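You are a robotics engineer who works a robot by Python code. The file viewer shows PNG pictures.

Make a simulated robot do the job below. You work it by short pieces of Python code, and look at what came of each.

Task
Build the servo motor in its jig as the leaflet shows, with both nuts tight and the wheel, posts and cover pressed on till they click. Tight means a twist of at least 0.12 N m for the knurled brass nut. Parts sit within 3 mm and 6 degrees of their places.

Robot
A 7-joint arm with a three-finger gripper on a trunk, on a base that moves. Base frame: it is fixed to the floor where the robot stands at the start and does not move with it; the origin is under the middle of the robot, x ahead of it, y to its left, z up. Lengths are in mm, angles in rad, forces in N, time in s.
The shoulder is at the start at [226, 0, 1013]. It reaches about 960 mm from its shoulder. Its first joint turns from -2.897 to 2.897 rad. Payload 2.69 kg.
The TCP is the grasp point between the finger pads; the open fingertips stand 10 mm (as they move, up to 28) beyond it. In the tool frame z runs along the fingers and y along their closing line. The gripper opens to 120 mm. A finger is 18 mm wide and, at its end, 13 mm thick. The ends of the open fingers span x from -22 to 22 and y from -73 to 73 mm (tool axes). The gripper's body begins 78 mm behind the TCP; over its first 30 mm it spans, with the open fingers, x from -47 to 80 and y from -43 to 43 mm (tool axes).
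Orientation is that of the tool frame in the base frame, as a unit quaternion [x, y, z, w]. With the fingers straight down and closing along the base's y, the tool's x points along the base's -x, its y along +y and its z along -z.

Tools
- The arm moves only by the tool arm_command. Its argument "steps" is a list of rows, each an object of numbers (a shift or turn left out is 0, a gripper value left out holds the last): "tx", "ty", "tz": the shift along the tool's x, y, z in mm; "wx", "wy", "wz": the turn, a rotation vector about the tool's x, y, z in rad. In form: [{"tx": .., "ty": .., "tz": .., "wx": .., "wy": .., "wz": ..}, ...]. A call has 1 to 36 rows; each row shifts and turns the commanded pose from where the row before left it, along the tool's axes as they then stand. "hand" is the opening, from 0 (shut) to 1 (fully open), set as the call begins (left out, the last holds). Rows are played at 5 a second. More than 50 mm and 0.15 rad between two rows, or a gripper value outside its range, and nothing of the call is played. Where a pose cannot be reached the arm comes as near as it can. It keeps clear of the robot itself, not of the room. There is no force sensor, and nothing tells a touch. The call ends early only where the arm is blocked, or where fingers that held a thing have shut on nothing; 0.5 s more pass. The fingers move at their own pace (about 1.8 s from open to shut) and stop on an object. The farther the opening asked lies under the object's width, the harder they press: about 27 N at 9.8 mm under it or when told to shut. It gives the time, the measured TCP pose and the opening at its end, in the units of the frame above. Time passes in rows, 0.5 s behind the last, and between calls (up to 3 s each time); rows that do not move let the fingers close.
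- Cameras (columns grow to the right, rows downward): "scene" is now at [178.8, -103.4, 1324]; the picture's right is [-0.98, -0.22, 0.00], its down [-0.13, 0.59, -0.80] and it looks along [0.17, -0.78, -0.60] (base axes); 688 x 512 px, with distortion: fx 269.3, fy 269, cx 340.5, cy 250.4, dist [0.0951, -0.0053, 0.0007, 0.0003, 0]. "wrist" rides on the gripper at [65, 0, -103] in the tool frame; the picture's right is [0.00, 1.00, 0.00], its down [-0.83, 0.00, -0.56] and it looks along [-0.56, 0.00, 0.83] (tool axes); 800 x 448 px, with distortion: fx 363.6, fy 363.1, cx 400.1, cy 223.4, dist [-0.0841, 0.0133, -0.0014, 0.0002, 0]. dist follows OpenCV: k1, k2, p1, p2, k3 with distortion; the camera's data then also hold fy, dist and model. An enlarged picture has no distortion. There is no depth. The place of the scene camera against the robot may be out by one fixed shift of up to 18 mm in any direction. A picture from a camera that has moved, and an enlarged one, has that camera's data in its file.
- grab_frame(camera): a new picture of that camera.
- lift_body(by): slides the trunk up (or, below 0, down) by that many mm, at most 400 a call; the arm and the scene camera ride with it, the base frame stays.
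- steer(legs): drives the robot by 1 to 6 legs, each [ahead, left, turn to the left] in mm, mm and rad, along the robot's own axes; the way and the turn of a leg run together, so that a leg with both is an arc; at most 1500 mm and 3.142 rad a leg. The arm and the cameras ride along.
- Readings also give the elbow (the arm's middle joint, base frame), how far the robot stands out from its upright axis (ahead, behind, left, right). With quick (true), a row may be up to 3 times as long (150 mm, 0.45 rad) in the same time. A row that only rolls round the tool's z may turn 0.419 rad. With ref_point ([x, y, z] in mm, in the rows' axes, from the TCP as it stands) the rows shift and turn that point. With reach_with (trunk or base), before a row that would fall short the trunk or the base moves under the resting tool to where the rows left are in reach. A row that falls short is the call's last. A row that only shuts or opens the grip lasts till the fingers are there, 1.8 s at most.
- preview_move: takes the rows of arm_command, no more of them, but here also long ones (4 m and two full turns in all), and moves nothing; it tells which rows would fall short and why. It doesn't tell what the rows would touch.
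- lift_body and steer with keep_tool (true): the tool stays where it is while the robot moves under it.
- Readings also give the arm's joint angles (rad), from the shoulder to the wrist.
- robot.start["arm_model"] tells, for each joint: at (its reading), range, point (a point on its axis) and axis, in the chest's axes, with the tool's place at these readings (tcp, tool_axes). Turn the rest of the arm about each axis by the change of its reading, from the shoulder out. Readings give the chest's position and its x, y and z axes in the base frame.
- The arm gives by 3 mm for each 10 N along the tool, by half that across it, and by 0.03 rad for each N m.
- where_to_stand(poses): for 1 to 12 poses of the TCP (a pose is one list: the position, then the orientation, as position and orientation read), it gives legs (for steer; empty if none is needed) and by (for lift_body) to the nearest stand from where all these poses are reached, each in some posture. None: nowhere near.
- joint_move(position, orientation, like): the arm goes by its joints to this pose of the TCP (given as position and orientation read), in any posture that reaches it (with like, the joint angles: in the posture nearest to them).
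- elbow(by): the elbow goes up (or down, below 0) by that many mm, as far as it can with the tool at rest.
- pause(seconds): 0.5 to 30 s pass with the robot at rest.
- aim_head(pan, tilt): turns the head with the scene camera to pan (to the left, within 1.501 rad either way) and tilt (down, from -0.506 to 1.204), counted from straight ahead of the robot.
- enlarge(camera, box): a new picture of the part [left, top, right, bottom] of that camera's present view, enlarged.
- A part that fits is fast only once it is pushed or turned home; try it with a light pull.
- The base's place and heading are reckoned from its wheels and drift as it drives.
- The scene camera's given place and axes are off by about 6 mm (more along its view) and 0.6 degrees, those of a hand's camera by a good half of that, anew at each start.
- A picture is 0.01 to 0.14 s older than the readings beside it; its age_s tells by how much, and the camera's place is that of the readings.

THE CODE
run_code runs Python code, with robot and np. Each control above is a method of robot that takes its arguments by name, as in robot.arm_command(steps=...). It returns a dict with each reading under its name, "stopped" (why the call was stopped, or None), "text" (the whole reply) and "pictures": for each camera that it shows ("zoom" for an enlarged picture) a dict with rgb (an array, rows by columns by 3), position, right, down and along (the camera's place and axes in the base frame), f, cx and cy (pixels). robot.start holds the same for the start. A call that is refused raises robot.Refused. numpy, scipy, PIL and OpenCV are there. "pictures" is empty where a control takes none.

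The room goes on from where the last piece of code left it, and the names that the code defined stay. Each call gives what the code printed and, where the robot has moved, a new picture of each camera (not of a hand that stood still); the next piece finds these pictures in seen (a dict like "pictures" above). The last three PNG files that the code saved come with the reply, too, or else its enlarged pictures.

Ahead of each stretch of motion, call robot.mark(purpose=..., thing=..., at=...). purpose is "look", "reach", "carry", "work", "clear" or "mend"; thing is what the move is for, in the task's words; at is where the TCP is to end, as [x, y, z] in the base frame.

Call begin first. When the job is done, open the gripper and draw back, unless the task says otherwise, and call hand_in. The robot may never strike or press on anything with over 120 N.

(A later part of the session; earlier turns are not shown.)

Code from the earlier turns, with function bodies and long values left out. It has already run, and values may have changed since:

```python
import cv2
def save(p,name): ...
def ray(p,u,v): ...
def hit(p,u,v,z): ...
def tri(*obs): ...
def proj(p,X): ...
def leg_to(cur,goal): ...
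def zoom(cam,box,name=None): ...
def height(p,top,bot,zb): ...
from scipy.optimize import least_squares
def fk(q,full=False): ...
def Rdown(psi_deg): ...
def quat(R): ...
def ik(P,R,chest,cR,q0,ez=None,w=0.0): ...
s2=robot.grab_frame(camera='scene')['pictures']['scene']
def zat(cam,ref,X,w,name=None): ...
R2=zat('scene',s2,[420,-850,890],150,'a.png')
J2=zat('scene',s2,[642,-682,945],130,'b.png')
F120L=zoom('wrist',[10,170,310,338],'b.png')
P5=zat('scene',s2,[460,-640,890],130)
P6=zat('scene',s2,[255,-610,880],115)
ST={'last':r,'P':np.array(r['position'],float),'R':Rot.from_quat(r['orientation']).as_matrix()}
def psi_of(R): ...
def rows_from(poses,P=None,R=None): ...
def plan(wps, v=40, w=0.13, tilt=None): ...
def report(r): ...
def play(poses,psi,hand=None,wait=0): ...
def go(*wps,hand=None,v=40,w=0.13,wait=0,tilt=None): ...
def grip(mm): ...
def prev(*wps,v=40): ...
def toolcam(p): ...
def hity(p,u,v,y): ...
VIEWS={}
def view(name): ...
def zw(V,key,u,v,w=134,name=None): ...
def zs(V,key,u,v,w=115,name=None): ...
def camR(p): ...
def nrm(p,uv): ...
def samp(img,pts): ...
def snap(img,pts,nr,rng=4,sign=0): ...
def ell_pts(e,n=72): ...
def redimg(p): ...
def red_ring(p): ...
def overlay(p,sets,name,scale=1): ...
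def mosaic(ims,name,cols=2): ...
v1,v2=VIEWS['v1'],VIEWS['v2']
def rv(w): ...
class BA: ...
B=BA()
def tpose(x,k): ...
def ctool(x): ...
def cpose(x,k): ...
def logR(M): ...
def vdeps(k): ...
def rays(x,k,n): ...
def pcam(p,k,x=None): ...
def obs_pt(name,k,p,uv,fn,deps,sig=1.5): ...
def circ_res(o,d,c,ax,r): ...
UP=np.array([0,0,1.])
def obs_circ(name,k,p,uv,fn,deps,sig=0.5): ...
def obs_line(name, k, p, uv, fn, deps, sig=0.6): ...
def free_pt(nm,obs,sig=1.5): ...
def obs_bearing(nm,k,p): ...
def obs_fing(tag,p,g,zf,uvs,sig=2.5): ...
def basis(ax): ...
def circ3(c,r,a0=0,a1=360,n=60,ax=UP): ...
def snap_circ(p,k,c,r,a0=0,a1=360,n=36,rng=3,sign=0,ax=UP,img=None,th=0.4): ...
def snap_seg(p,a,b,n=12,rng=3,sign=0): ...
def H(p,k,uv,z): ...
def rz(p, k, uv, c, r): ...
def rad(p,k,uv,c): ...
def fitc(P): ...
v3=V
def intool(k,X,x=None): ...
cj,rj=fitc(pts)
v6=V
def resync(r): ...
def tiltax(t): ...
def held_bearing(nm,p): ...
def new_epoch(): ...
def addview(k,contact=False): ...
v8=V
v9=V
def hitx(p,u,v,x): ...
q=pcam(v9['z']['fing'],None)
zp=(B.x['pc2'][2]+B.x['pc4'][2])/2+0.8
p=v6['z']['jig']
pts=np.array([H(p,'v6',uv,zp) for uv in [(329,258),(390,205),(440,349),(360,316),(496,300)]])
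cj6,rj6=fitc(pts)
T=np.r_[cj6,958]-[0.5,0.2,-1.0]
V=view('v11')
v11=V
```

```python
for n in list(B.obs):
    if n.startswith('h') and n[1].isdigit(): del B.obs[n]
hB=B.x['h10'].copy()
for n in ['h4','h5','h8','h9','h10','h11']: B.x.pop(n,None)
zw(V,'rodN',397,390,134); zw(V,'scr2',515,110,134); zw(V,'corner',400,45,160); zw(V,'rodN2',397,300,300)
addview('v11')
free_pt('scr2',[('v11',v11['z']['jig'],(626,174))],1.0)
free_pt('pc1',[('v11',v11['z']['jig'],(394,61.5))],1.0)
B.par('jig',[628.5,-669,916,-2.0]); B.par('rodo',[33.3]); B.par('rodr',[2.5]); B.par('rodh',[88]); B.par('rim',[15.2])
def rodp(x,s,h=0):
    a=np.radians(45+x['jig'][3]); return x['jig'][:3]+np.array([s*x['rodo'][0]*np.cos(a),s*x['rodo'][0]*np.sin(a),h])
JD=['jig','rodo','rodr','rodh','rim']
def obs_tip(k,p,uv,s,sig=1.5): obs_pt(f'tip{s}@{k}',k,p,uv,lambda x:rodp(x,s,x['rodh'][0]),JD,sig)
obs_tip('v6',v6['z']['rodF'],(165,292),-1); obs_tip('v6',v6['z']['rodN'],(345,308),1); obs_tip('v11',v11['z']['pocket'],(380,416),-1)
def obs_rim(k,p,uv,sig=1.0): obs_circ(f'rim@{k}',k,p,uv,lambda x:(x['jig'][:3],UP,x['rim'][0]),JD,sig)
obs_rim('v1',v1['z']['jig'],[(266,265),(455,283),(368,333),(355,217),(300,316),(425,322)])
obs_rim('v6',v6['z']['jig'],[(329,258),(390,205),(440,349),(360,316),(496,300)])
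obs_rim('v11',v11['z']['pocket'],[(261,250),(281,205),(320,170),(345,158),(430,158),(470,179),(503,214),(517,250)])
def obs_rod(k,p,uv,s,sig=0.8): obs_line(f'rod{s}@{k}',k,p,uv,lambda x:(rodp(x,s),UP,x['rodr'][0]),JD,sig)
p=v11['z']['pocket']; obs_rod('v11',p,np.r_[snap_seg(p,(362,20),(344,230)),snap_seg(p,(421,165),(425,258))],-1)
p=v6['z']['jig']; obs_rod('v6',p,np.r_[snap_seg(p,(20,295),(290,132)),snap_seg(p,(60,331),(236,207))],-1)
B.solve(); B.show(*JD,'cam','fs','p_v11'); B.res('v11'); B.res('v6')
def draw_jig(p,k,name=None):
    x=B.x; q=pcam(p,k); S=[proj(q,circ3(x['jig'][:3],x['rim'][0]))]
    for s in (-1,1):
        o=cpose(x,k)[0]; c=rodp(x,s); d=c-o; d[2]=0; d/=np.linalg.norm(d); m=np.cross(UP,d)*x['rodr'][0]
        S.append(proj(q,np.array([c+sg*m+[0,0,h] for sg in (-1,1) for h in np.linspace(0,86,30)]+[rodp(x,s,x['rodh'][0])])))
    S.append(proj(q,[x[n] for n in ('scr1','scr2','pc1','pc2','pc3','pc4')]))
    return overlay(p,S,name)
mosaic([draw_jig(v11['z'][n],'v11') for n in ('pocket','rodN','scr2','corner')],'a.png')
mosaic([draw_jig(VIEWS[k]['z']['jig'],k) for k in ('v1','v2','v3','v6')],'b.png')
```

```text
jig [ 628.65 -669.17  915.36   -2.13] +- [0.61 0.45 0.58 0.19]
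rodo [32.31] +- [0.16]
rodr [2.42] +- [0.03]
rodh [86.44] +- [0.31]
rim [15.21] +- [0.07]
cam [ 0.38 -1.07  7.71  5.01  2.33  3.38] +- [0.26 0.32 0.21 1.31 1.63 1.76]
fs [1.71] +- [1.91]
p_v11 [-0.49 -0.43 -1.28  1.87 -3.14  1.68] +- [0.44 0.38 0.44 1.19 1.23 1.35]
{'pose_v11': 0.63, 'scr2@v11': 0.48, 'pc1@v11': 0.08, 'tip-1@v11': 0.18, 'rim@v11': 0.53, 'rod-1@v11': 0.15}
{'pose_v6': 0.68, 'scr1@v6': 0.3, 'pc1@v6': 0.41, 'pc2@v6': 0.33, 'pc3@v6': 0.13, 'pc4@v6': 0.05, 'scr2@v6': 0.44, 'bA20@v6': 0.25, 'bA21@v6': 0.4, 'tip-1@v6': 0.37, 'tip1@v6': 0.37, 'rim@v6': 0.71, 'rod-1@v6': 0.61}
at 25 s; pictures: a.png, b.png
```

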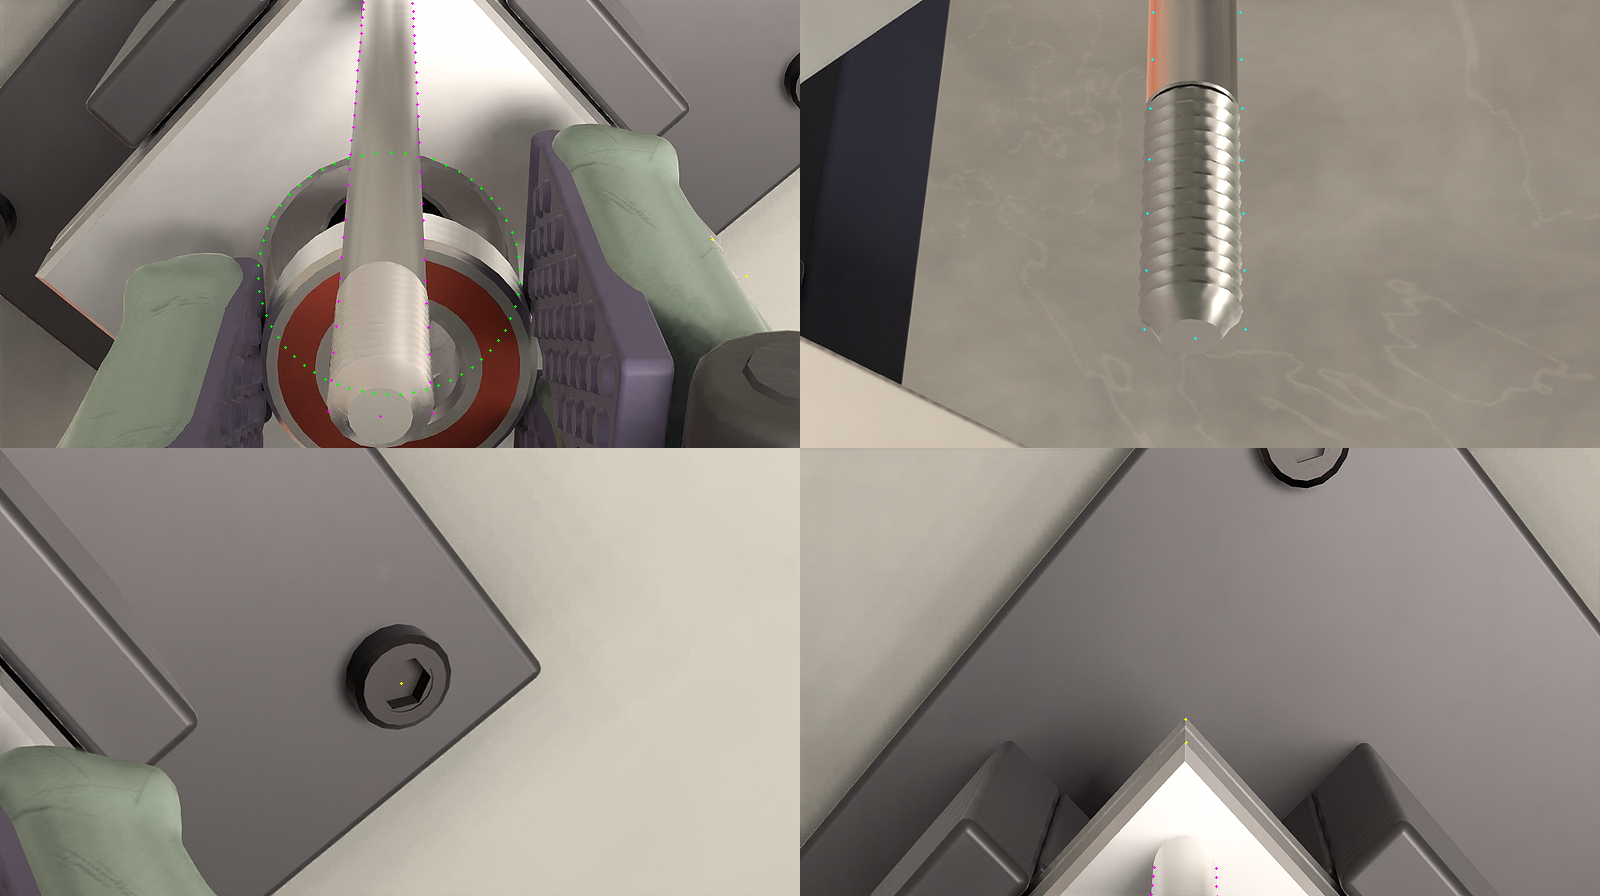

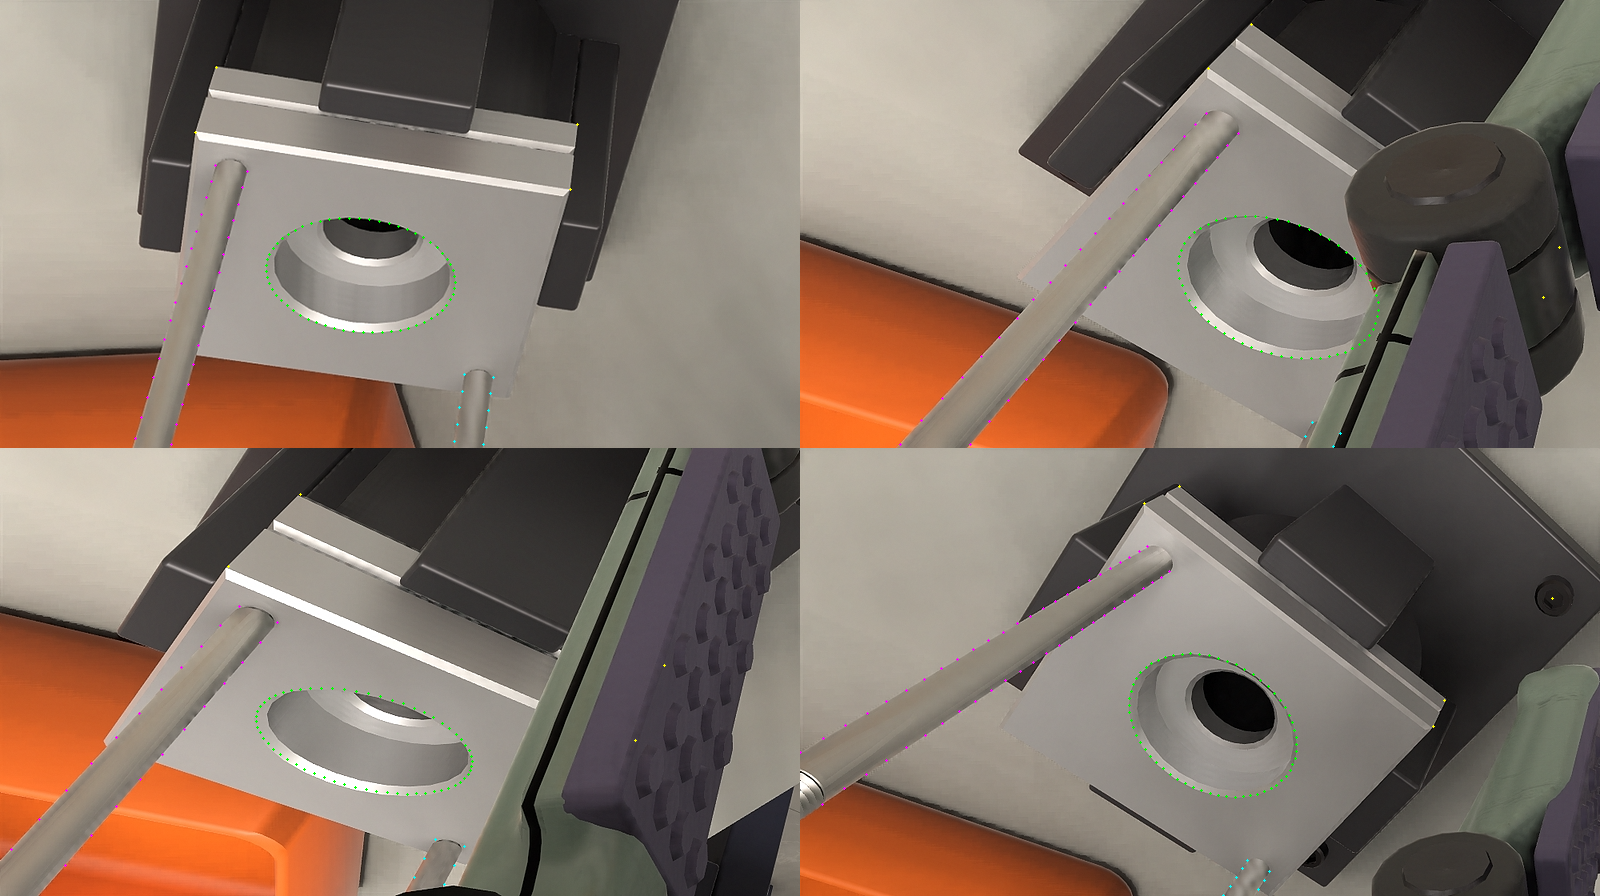

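```python
obs_tip('v11',v11['z']['rodN'],(392,337),1,2)
p=v11['z']['rodN']; obs_rod('v11',p,np.r_[snap_seg(p,(349,5),(346.5,80)),snap_seg(p,(437,5),(438.5,80))],1)
free_pt('scr2',[('v11',v11['z']['scr2'],(403,236))],2)
free_pt('pc2',[('v11',v11['z']['corner'],(385.5,293))],2)
free_pt('pc1',[('v11',v11['z']['corner'],(385.5,271))],1.5)
p=v3['z']['jig']; obs_rim('v3',p,[(253,715),(300,685),(350,786),(415,797),(473,762),(290,762),(400,700)],1.5)
B.par('scr3',H(v11['z']['jig'],'v11',(174.5,247),B.x['scr2'][2])); free_pt('scr3',[('v11',v11['z']['jig'],(174.5,247))],1.0)
B.add('scrz',['scr1','scr2','scr3'],lambda x:[(x['scr1'][2]-x['scr2'][2])/0.2,(x['scr1'][2]-x['scr3'][2])/0.2])
B.solve(); B.show(*JD,'cam','fs','p_v11','bring')
def fit_local(x0,fres):
    s=least_squares(fres,np.array(x0,float),loss='soft_l1',f_scale=1.0); J=s.jac
    return s.x,np.sqrt(np.diag(np.linalg.pinv(J.T@J))),float(np.sqrt(np.mean(s.fun**2)))
def cres(p,k,uv,c,ax,r):
    o,d=rays(B.x,k,nrm(p,uv)); return circ_res(o,d,np.array(c),ax,r)*p['f']
def fit_bearing(p,c0,arcs=((0,360),),k=None,tsig=30):
    Q=[np.concatenate([snap_circ(p,k,c0[:3],B.x['bring'][i],a,b,24,10,sg,img=redimg(p)) for a,b in arcs]) for i,sg in enumerate((-1,1))]
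    x,sd,rms=fit_local([*c0[:3],0,0],lambda x:np.r_[np.concatenate([cres(p,k,Q[i],x[:3],tiltax(x[3:]),B.x['bring'][i]) for i in range(2)]),x[3:]/tsig])
    print('bearing',x,sd,rms); return x
h10=fit_bearing(VIEWS['v10']['z']['bA'],hB); h11=fit_bearing(v11['z']['bA'],hB,((40,130),(230,310)))
def offs(k,h,target):
    P,R=tpose(B.x,k); X=P+R@np.array(h); return np.array(target)-X
print(B.unc(lambda x:x['jig'][:3]-(tpose(x,'v11')[0]+tpose(x,'v11')[1]@(h10[:3]+[0,0,8]))))
def rect(p,k,c,half,res):
    t=np.arange(-half,half+res/2,res); X,Y=np.meshgrid(t,t); G=np.array(c)+np.stack([X.ravel(),Y.ravel(),0*X.ravel()],1)
    uv=proj(pcam(p,k),G).reshape(len(t),len(t),2).astype(np.float32)
    g=cv2.cvtColor(p['rgb'],cv2.COLOR_RGB2GRAY).astype(np.float32); return cv2.remap(np.sqrt(g),uv[...,0],uv[...,1],cv2.INTER_LINEAR,borderMode=cv2.BORDER_REPLICATE)
REF={}
def track(nm,k,X=None,fn=None,deps=None,sig=1.5,srch=3.0):
    rk,rp,half=REF[nm]; X=B.x[nm] if fn is None else fn(B.x); Vw=VIEWS[k]
    u,v=proj(pcam(Vw['w'],k),X)
    if not(8<u<792 and 8<v<440): print(nm,'out of view'); return
    p=Vw['z'].get('t_'+nm) or zw(Vw,'t_'+nm,u,v,134); res=0.05
    A=rect(rp,rk,X,half,res); Bm=rect(p,k,X,half+srch,res); M=cv2.matchTemplate(Bm,A,cv2.TM_CCOEFF_NORMED); _,mx,_,loc=cv2.minMaxLoc(M)
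    d=(np.array(loc)-(np.array(M.shape[::-1])-1)/2)*res; uv=proj(pcam(p,k),X+[d[0],d[1],0]); print('track',nm,d,round(mx,2))
    if mx>0.75: obs_pt(nm+'@'+k,k,p,uv,fn or (lambda x:x[nm]),deps or [nm],sig)
    return uv
d=offs('v11',h10[:3]+[0,0,8],B.x['jig'][:3]); print(d)
r=go([*(ST['P']+d+[0,0,2.5]),223],v=6,wait=1)
V=view('v12'); v12=V; addview('v12')
zw(V,'bA',400,178,150); zw(V,'jig',400,140,400,'a.png'); zw(V,'pocket',400,190,300,'b.png'); zs(V,'hand',205,300,115,'c.png')
REF['scr2']=('v11',v11['z']['scr2'],4.5); REF['scr3']=('v11',v11['z']['jig'],4.5); REF['pc2']=('v11',v11['z']['corner'],2.5); REF['tipF']=('v11',v11['z']['pocket'],1.8)
for nm in ('scr2','scr3','pc2'): track(nm,'v12')
track('tipF','v12',fn=lambda x:rodp(x,-1,x['rodh'][0]),deps=JD,sig=3)
B.solve(); B.show('p_v11','p_v12'); B.res('v12'); print(offs('v12',h10[:3]+[0,0,8],B.x['jig'][:3]))
```

```text
jig [ 628.04 -669.27  918.28   -2.45] +- [0.6  0.45 0.53 0.14]
rodo [32.37] +- [0.14]
rodr [2.42] +- [0.02]
rodh [85.46] +- [0.29]
rim [15.21] +- [0.07]
cam [ 0.72 -1.24  7.6  -1.06  0.01  2.53] +- [0.24 0.32 0.21 1.21 1.55 1.74]
fs [-6.09] +- [1.79]
p_v11 [-0.89 -0.35 -0.41  1.46 -1.87  0.46] +- [0.43 0.38 0.35 1.13 1.15 1.31]
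bring [12.24  8.44] +- [0.03 0.02]
bearing [-0.53  0.55 17.95 -5.35 -2.96] [0.1  0.01 0.19 5.2  5.21] 0.17288782800720146
bearing [-0.52  0.55 17.95 -5.74 -4.34] [0.06 0.01 0.12 8.42 3.79] 0.7748534088944684
(array([  1.03,  -0.53, -14.35]), array([0.32, 0.28, 0.49]))
[  1.03  -0.53 -14.35]
t 25.9 cmd [ 628.95 -669.67  947.15] 223.0 | meas-cmd [ 0.25 -0.03 -1.75] mrad [ 4.6  -4.13  1.23] | grip 26.7 stopped None
   q [-1.686, 1.789, 1.225, 2.08, 1.206, 1.754, 0.298] elbow [772.6, -345.6, 1104.5] chest [429.6, -237.3, 1011.9]
    ["joints allow a turn about the tool's z of: [2.793, -1.047]"]
track scr2 [0.2  0.95] 0.98
track scr3 [0.65 0.5 ] 0.93
track pc2 [0.35 0.65] 0.98
track tipF [0.3 0.6] 0.59
p_v11 [-0.77 -0.28 -0.53  1.72 -2.14  0.59] +- [0.37 0.34 0.33 1.1  1.1  1.22]
p_v12 [-0.2  -0.47 -1.26  2.95 -3.1   2.04] +- [0.37 0.34 0.41 1.31 1.32 1.28]
{'pose_v12': 0.48, 'scr2@v12': 0.13, 'scr3@v12': 0.22, 'pc2@v12': 0.07}
[-0.59  0.15 -1.79]
at 26 s; pictures: scene, wrist, a.png, b.png, c.png
```

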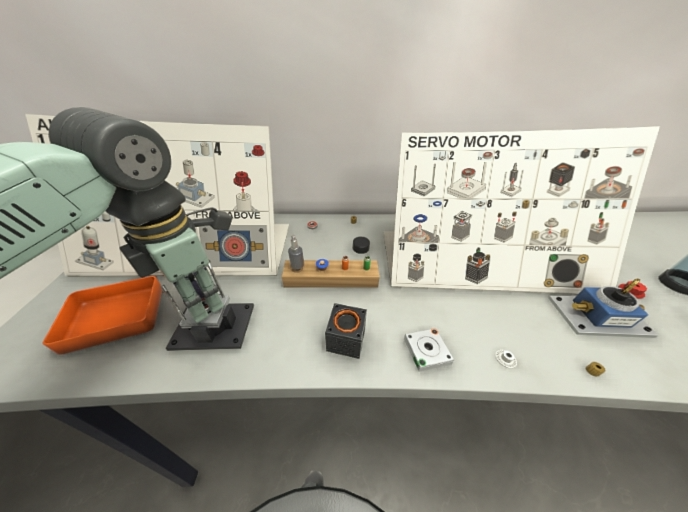

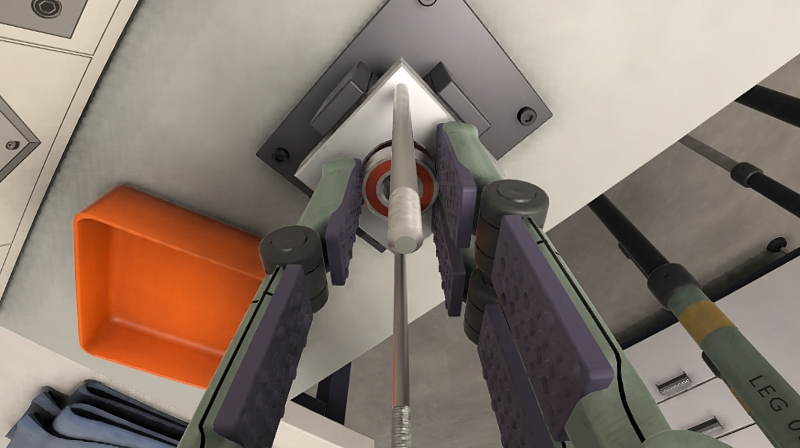

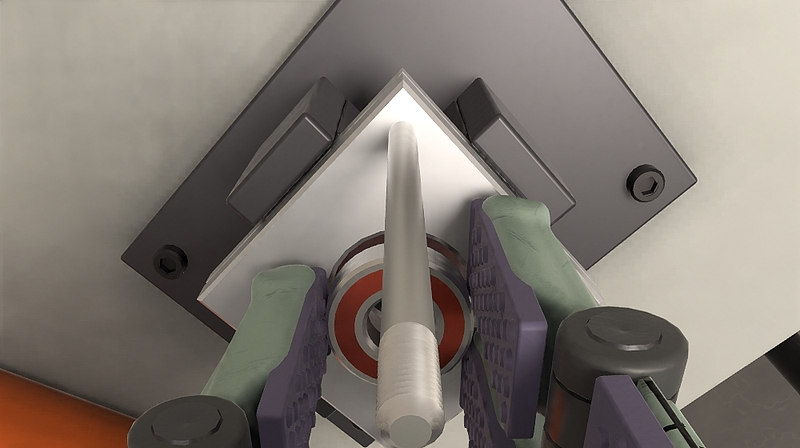

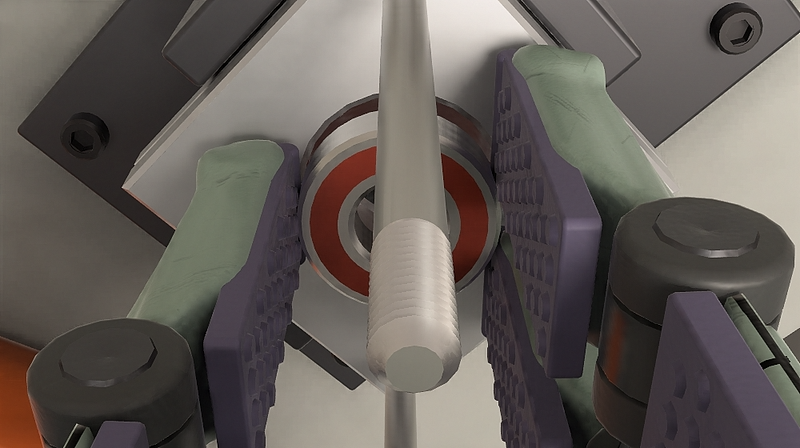

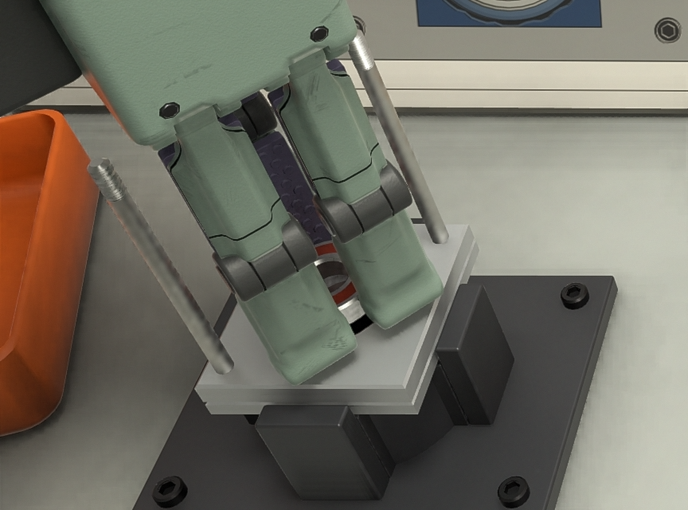

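```python
p=v3['z']['jig']; obs_rim('v3',p,np.array([(253,715),(300,685),(350,786),(415,797),(473,762),(290,762),(400,700)])-[0,448],2)
B.solve(it=30)
for nm in ('scr2','scr3','pc2'): track(nm,'v12')
obs_tip('v12',v12['z']['pocket'],(416,368.5),-1)
p=v12['z']['bA']; obs_rim('v12',p,np.r_[snap_circ(p,'v12',B.x['jig'][:3],15.2,155,198,8,6),snap_circ(p,'v12',B.x['jig'][:3],15.2,245,290,8,6)])
B.solve(it=30); B.show(*JD,'cam','fs','bring','p_v11','p_v12'); B.res('v12'); B.res('v11'); B.res('v3')
h10=fit_bearing(VIEWS['v10']['z']['bA'],hB); print(offs('v12',h10[:3]+[0,0,8],B.x['jig'][:3]))
mosaic([draw_jig(v12['z']['bA'],'v12'),draw_jig(v12['z']['pocket'],'v12')],'a.png',1)
```

```text
track scr2 [0.   0.15] 0.99
track scr3 [0.05 0.15] 0.93
track pc2 [0.05 0.05] 0.99
jig [ 628.81 -669.09  915.42   -2.29] +- [0.52 0.41 0.47 0.13]
rodo [32.42] +- [0.12]
rodr [2.44] +- [0.02]
rodh [86.45] +- [0.25]
rim [15.28] +- [0.06]
cam [ 0.39 -1.03  7.74  4.88  2.27  2.83] +- [0.22 0.31 0.21 1.17 1.39 1.63]
fs [0.78] +- [1.76]
bring [12.19  8.4 ] +- [0.03 0.02]
p_v11 [-0.5  -0.39 -1.13  2.05 -3.92  1.88] +- [0.36 0.33 0.32 1.04 1.04 1.2 ]
p_v12 [ 0.1  -0.56 -1.71  2.76 -2.87  2.56] +- [0.37 0.34 0.36 1.1  1.13 1.24]
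{'pose_v12': 0.45, 'scr2@v12': 0.35, 'scr3@v12': 0.3, 'pc2@v12': 0.1, 'tip-1@v12': 0.37, 'rim@v12': 1.35}
{'pose_v11': 0.62, 'scr2@v11': 0.24, 'pc1@v11': 0.03, 'tip-1@v11': 0.21, 'rim@v11': 0.85, 'rod-1@v11': 0.17, 'tip1@v11': 0.94, 'rod1@v11': 0.14, 'pc2@v11': 0.44, 'scr3@v11': 0.64}
{'pose_v3': 0.62, 'bA0@v3': 0.09, 'bA1@v3': 0.17, 'scr1@v3': 0.31, 'pc1@v3': 0.39, 'pc2@v3': 0.14, 'rim@v3': 0.97}
bearing [-0.35  0.51 18.63  0.07 -0.79] [0.1  0.02 0.19 5.41 5.23] 0.159132646189105
[-0.14  0.5  -3.39]
at 26 s; pictures: a.png
```

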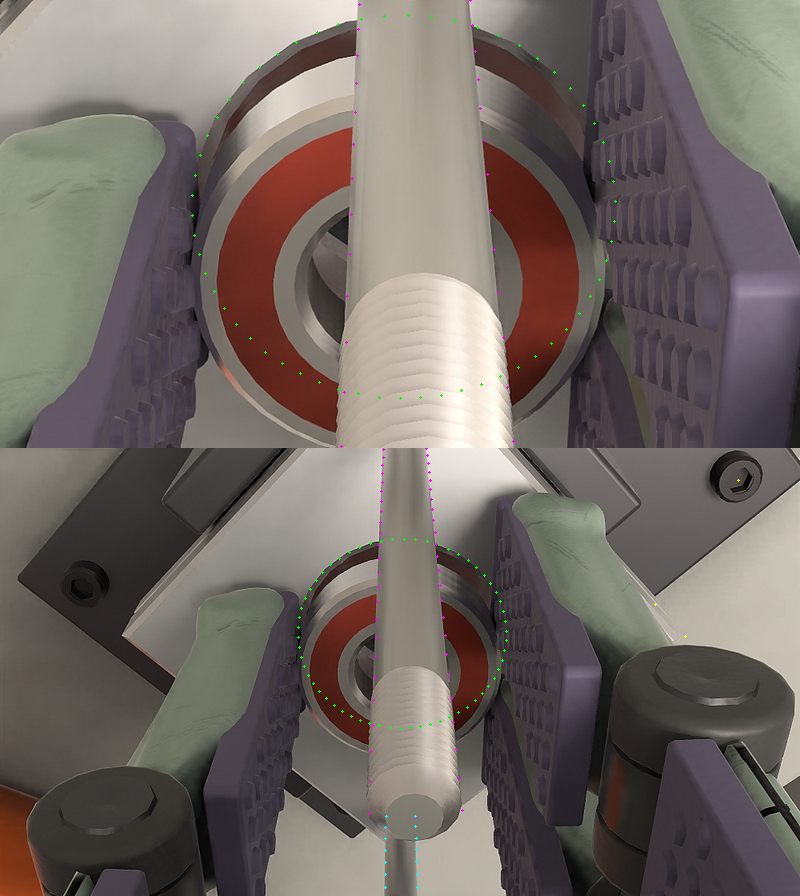

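```python
REF['tipF']=('v12',v12['z']['t_tipF'],1.9)
def jigview(k,contact=False,names=('scr2','scr3','pc2'),tip=True):
    V=view(k); addview(k,contact); B.solve(['p_'+k])
    for _ in range(2):
        for nm in names: track(nm,k)
        if tip and _==1: track('tipF',k,fn=lambda x:rodp(x,-1,x['rodh'][0]),deps=JD,sig=3,srch=1)
        B.solve(['p_'+k])
    B.solve(it=3); B.show('p_'+k); return V
d=offs('v12',h10[:3]+[0,0,8],B.x['jig'][:3])
r=go([*(ST['P']+d+[0,0,0.4]),223],wait=1)
V=jigview('v13'); d=offs('v13',h10[:3]+[0,0,8],B.x['jig'][:3]); print(d)
zw(V,'bA',400,178,150); draw_jig(V['z']['bA'],'v13','a.png')
```

```text
t 26.4 cmd [ 628.81 -669.17  944.16] 223.0 | meas-cmd [ 0.79 -0.83 -1.46] mrad [ 4.6  -4.13  1.23] | grip 26.7 stopped None
   q [-1.686, 1.785, 1.23, 2.084, 1.211, 1.751, 0.297] elbow [775.0, -345.9, 1101.8] chest [429.6, -237.3, 1011.9]
    ["joints allow a turn about the tool's z of: [2.793, -1.047]"]
track scr2 [-0.1   0.45] 0.98
track scr3 [0.05 0.35] 0.92
track pc2 [-0.05  0.3 ] 0.99
track scr2 [0. 0.] 0.98
track scr3 [0.05 0.05] 0.92
track pc2 [ 0.   -0.05] 0.99
track tipF [-0.15 -0.1 ] 0.91
p_v13 [ 0.23 -0.98 -1.59  2.79 -3.04  1.26] +- [0.33 0.31 0.33 1.04 1.05 1.18]
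[-0.08  0.46 -0.51]
at 26 s; pictures: scene, wrist, a.png
```

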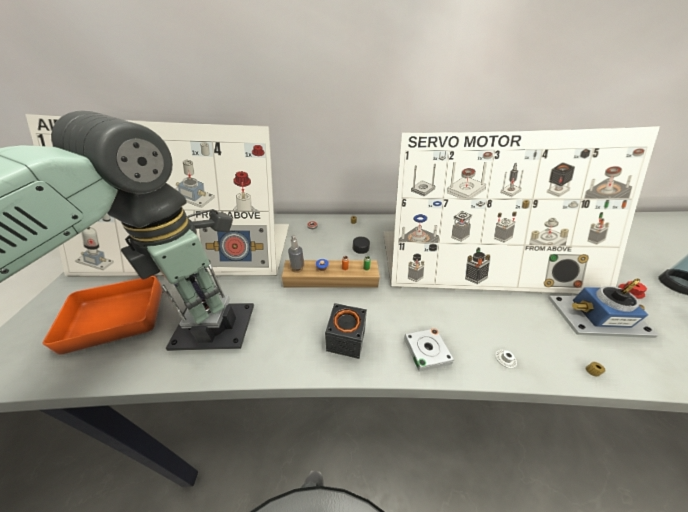

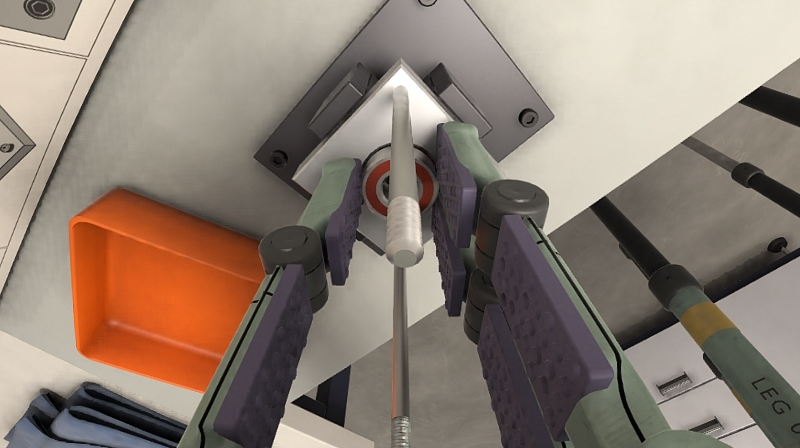

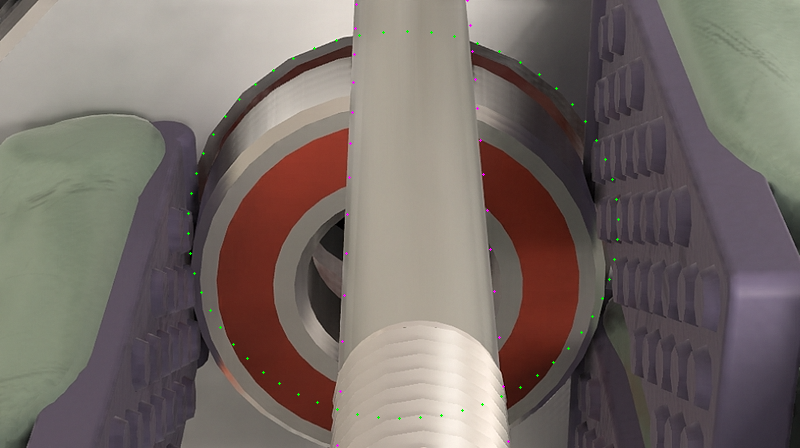

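```python
r=go([*(ST['P']+[-0.08,0.55,-0.2]),223])
V=jigview('v14'); d=offs('v14',h10[:3]+[0,0,8],B.x['jig'][:3]); print(d)
if np.hypot(*d[:2])<0.35:
    robot.mark(purpose="clear", thing="first bearing", at=ST['P'].tolist())
    r=grip(38); V=view('v15')
zw(V,'bA',400,170,150,'a.png'); zs(V,'hand',205,300,115,'b.png')
```

```text
t 27.0 cmd [ 628.73 -668.62  943.96] 223.0 | meas-cmd [ 0.37 -0.38 -2.26] mrad [ 4.6  -4.13  1.23] | grip 26.7 stopped None
   q [-1.689, 1.785, 1.23, 2.087, 1.211, 1.751, 0.297] elbow [773.3, -346.2, 1101.5] chest [429.6, -237.3, 1011.9]
    ["joints allow a turn about the tool's z of: [2.793, -1.047]"]
track scr2 [0.   0.25] 0.98
track scr3 [-0.1  0.3] 0.92
track pc2 [0.  0.2] 0.99
track scr2 [0.05 0.05] 0.98
track scr3 [-0.05  0.05] 0.92
track pc2 [ 0.   -0.05] 0.99
track tipF [-0.25 -0.2 ] 0.77
p_v14 [ 0.36 -0.43 -1.49  2.77 -2.84  1.24] +- [0.3  0.29 0.32 0.99 1.   1.13]
[-0.12 -0.61 -0.52]
at 27 s; pictures: scene, wrist, a.png, b.png
```

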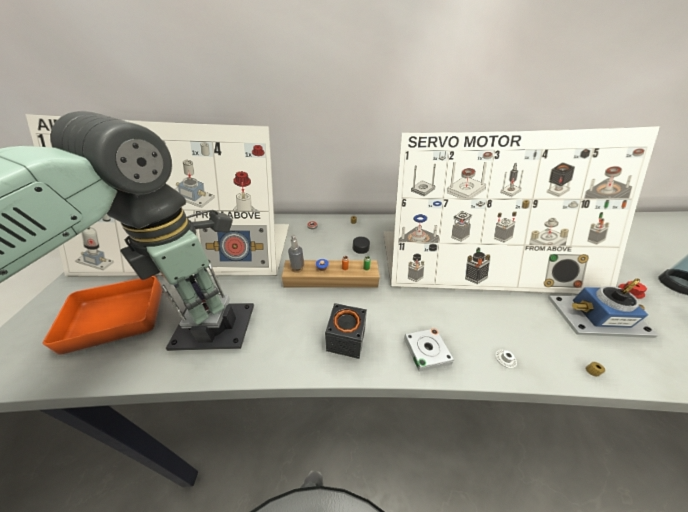

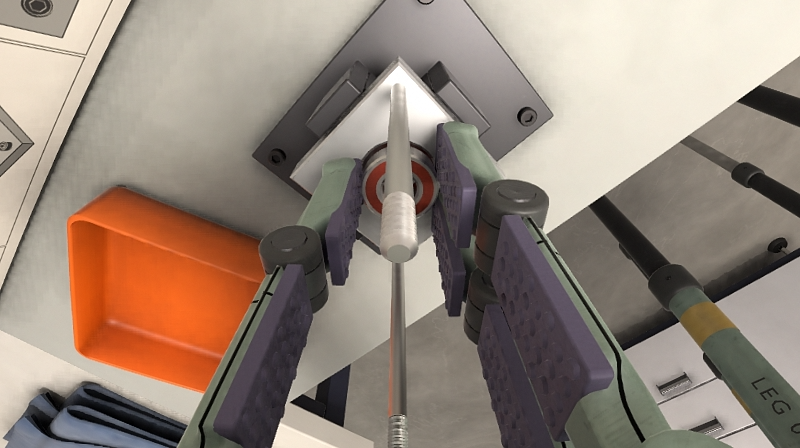

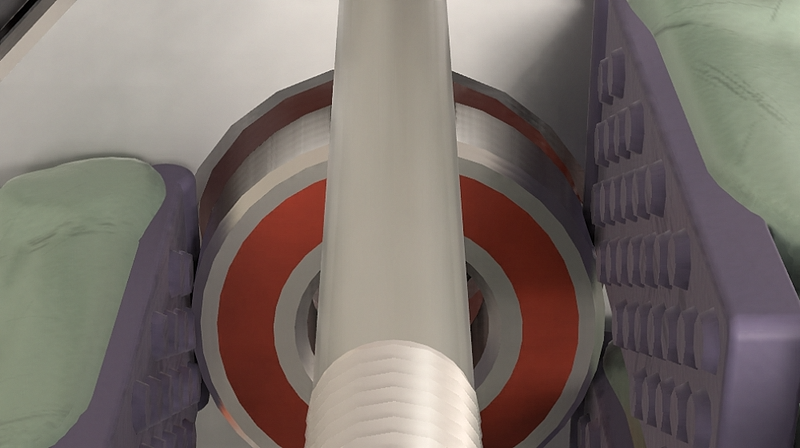

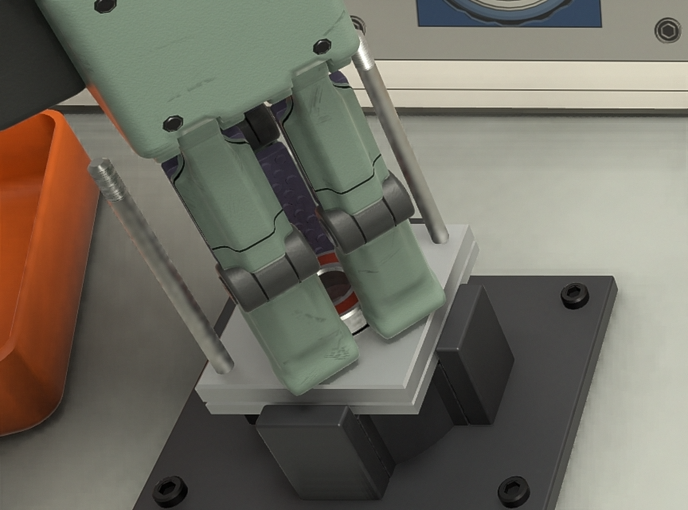

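```python
r=go([*(ST['P']+[-0.1,-0.33,-0.2]),223])
V=jigview('v15',tip=False); d=offs('v15',h10[:3]+[0,0,8],B.x['jig'][:3]); print(d)
if np.hypot(*d[:2])<0.7:
    robot.mark(purpose="clear", thing="first bearing", at=ST['P'].tolist())
    r=grip(40); V=view('v16')
zw(V,'bA',400,170,150,'a.png'); zs(V,'hand',205,300,115,'b.png')
```

```text
t 27.4 cmd [ 628.63 -668.95  943.76] 223.0 | meas-cmd [-0.03 -0.85 -1.96] mrad [ 4.6  -4.13  1.23] | grip 26.7 stopped None
   q [-1.686, 1.785, 1.23, 2.084, 1.211, 1.751, 0.297] elbow [774.0, -347.4, 1100.6] chest [429.6, -237.3, 1011.9]
    ["joints allow a turn about the tool's z of: [2.793, -1.047]"]
track scr2 [-0.55  0.55] 0.98
track scr3 [-0.4  0.4] 0.92
track pc2 [-0.55  0.4 ] 0.99
track scr2 [0. 0.] 0.98
track scr3 [0.05 0.  ] 0.92
track pc2 [0. 0.] 0.99
p_v15 [ 0.26 -1.01 -1.36  3.15 -3.91  1.54] +- [0.29 0.28 0.33 1.21 1.19 1.1 ]
[-0.07  0.31 -0.44]
t 28.2 cmd [ 628.63 -668.95  943.76] 223.0 | meas-cmd [-0.03 -0.85 -1.86] mrad [ 4.6  -4.13  1.23] | grip 40.6 stopped None
   q [-1.686, 1.785, 1.23, 2.084, 1.211, 1.751, 0.297] elbow [774.0, -347.4, 1100.6] chest [429.6, -237.3, 1011.9]
    ["joints allow a turn about the tool's z of: [2.793, -1.047]"]
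at 28 s; pictures: scene, wrist, a.png, b.png
```

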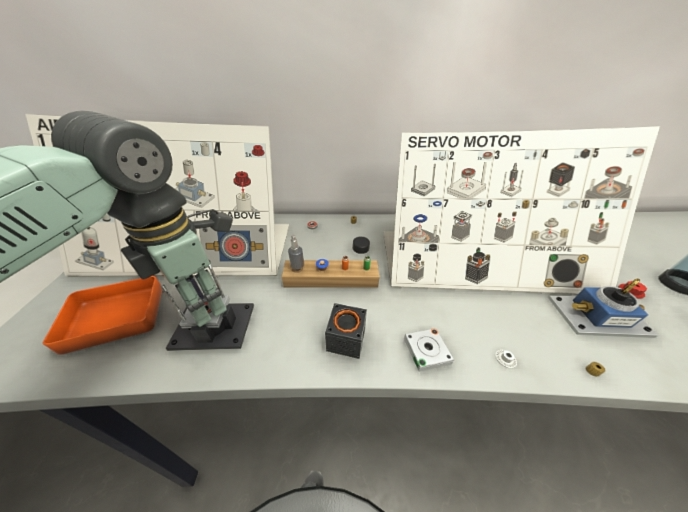

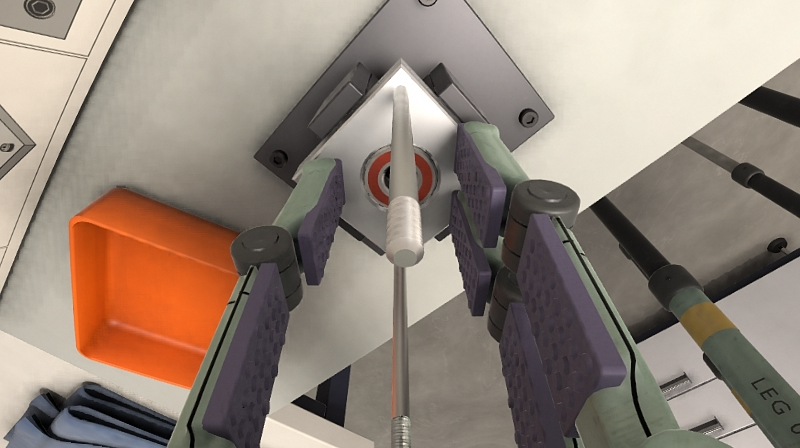

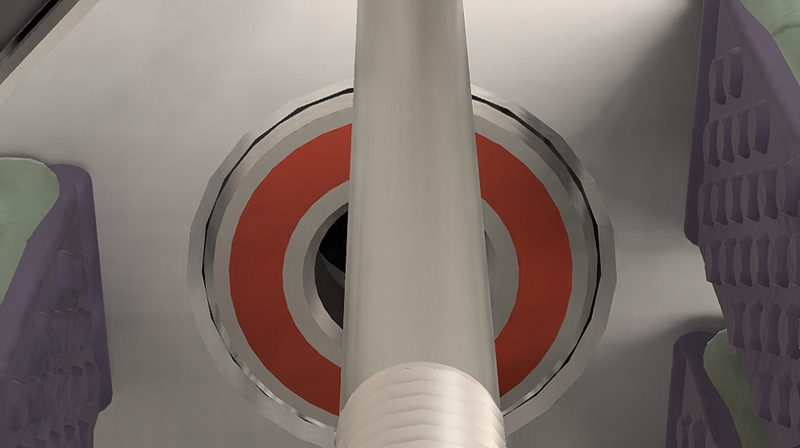

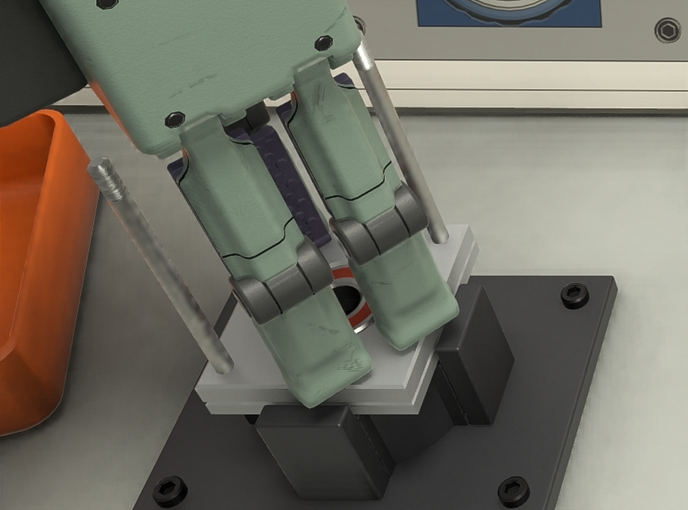

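```python
print(fit_bearing(V['z']['bA'],B.x['jig'][:3],((95,185),(270,350)),k='v15'),B.x['jig'])
def scam(p,x=None):
    x=SC if x is None else x; R=rv(x[3:])@camR(p); q=dict(p); q.update(position=np.array(p['position'])+x[:3],right=R[:,0],down=R[:,1],along=R[:,2]); return q
x=B.x; ps=v6['z']['s_hand']; p11=v11['z']['s_hand']
stH=[H(v1['z']['stator'],'v1',uv,x['sth'][2]) for uv in [(427,405),(545,221),(343,106),(240,315)]]; print(stH)
SO=[(ps,(100,164),rodp(x,1,x['rodh'][0])),(p11,(352,33),rodp(x,-1,x['rodh'][0])),(p11,(574,294),x['scr1']),(p11,(513,490),x['scr2']),(J2,(422,407),x['pc3']),(J2,(476,260),x['pc1']),(s2,(279.6,334.7),x['bA'])]
SC=np.zeros(6)
def fit_scene():
    global SC
    SC,sd,rms=fit_local(SC,lambda y:np.r_[np.concatenate([(proj(scam(p,y),X)-uv)/(1.5 if p['f']>500 else 0.7) for p,uv,X in SO]),y[:3]/8,y[3:]/12]); print(SC,sd,rms)
fit_scene()
print('washer',tri((scam(R2),302,305),(pcam(v1['w'],'v1'),170.5,135.5)))
print('orange',tri((scam(R2),408,279),(pcam(v1['w'],'v1'),147,60)))
mosaic([overlay(P5,[proj(scam(P5),stH+[x['bA']])],None),P6,v1['z']['washer'],v1['z']['orange']],'a.png')
```

```text
bearing [ 628.7  -669.12  915.62   -4.12   -2.91] [0.05 0.04 0.13 7.31 7.52] 0.7937124182308702
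[ 628.7  -669.12  915.62   -4.12   -2.91] [ 628.76 -669.    915.33   -2.27]
[array([ 417.06, -613.7 ,  921.86]), array([ 373.3 , -601.52,  921.86]), array([ 361.05, -645.56,  921.86]), array([ 405.12, -657.77,  921.86])]
[ -7.81   0.2  -13.47   1.58   6.99   3.96] [3.93 3.36 2.12 5.93 6.12 6.5 ] 0.7519922141983082
washer (array([ 430.77, -775.83,  910.17]), [0.026975032439014904, 0.026975032439108003])
orange (array([ 382.97, -772.66,  928.1 ]), [0.6351531862278819, 0.6351531862279465])
at 28 s; pictures: a.png
```

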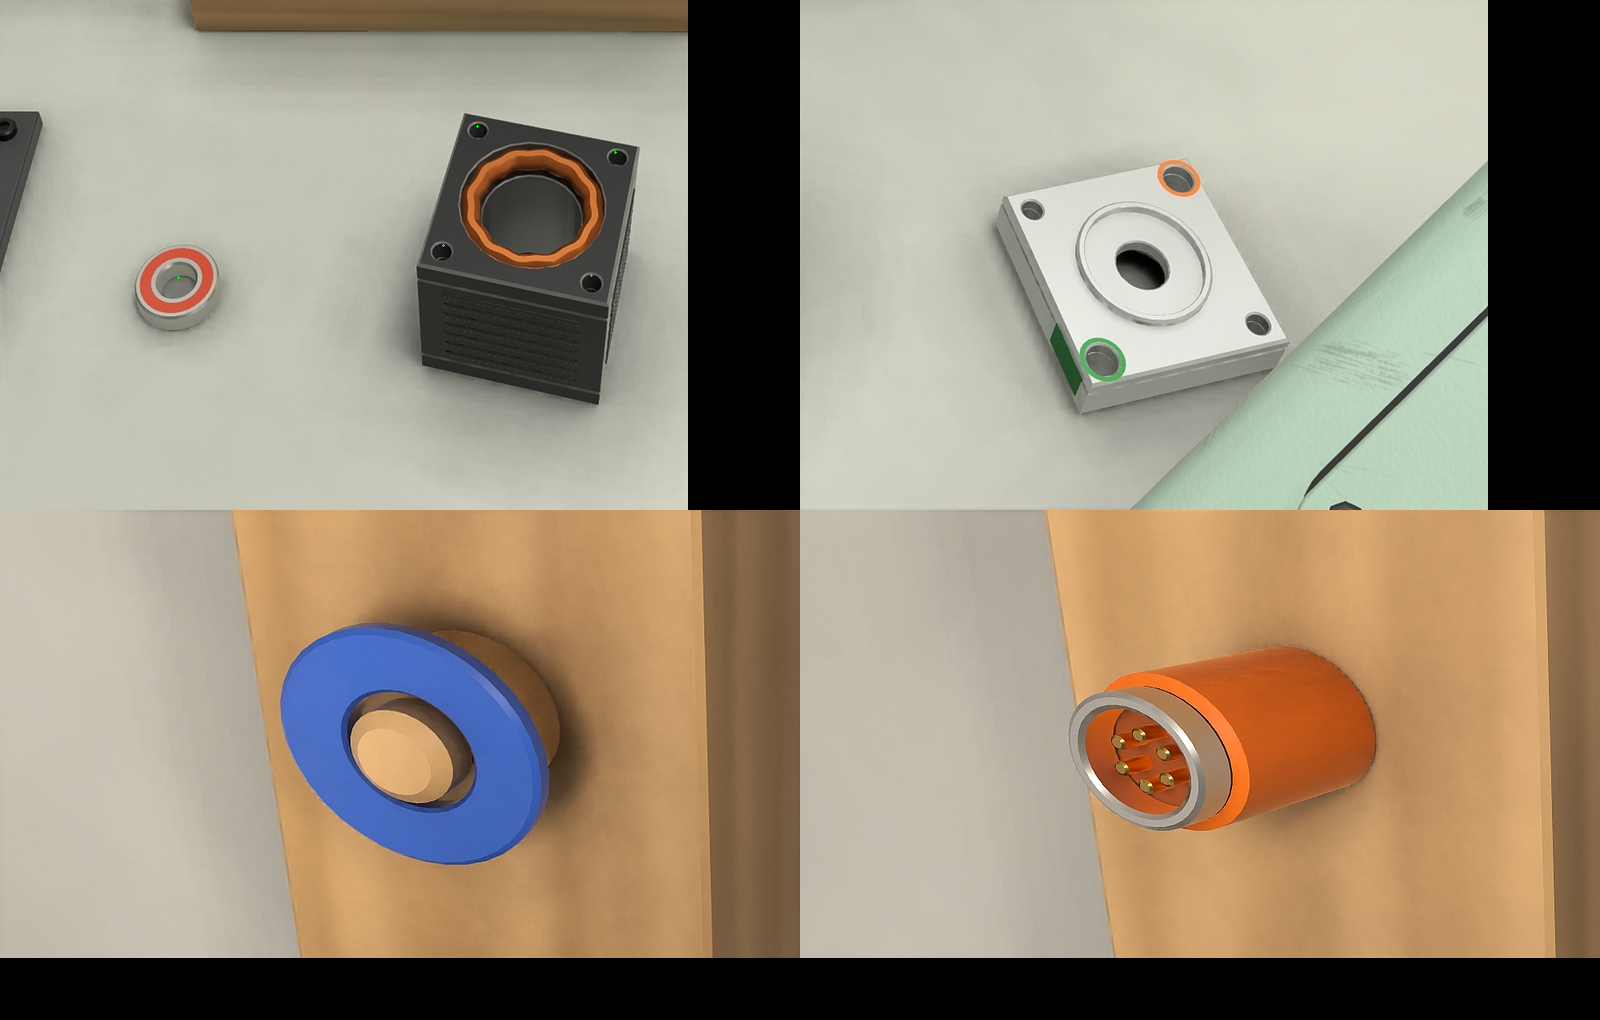

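```python
v16=V
S_st=zs(V,'stator',345,330,115,'a.png'); S_rack=zs(V,'rack',330,250,115,'b.png'); S_leaf=zs(V,'leaf',335,205,230,'c.png'); S_jig=V['z']['s_hand']
S_cap=zs(V,'cap',465,350,135); S_nut=zs(V,'nut',590,340,135)
with np.printoptions(precision=4):
    for p in (P5,ps,p11,S_st): print(p['position'],p['along'],p['right'])
```

```text
[ 422.8 -368.5 1316.3] [-0.0403 -0.7506 -0.6595] [-0.9986  0.0536  0.    ]
[ 422.7 -369.  1316.7] [-0.0404 -0.7507 -0.6594] [-0.9986  0.0537  0.    ]
[ 422.8 -368.8 1316.7] [-0.0403 -0.7509 -0.6592] [-0.9986  0.0536  0.    ]
[ 422.8 -368.8 1316.7] [-0.0403 -0.7509 -0.6592] [-0.9986  0.0536  0.    ]
at 28 s; pictures: a.png, b.png, c.png
```

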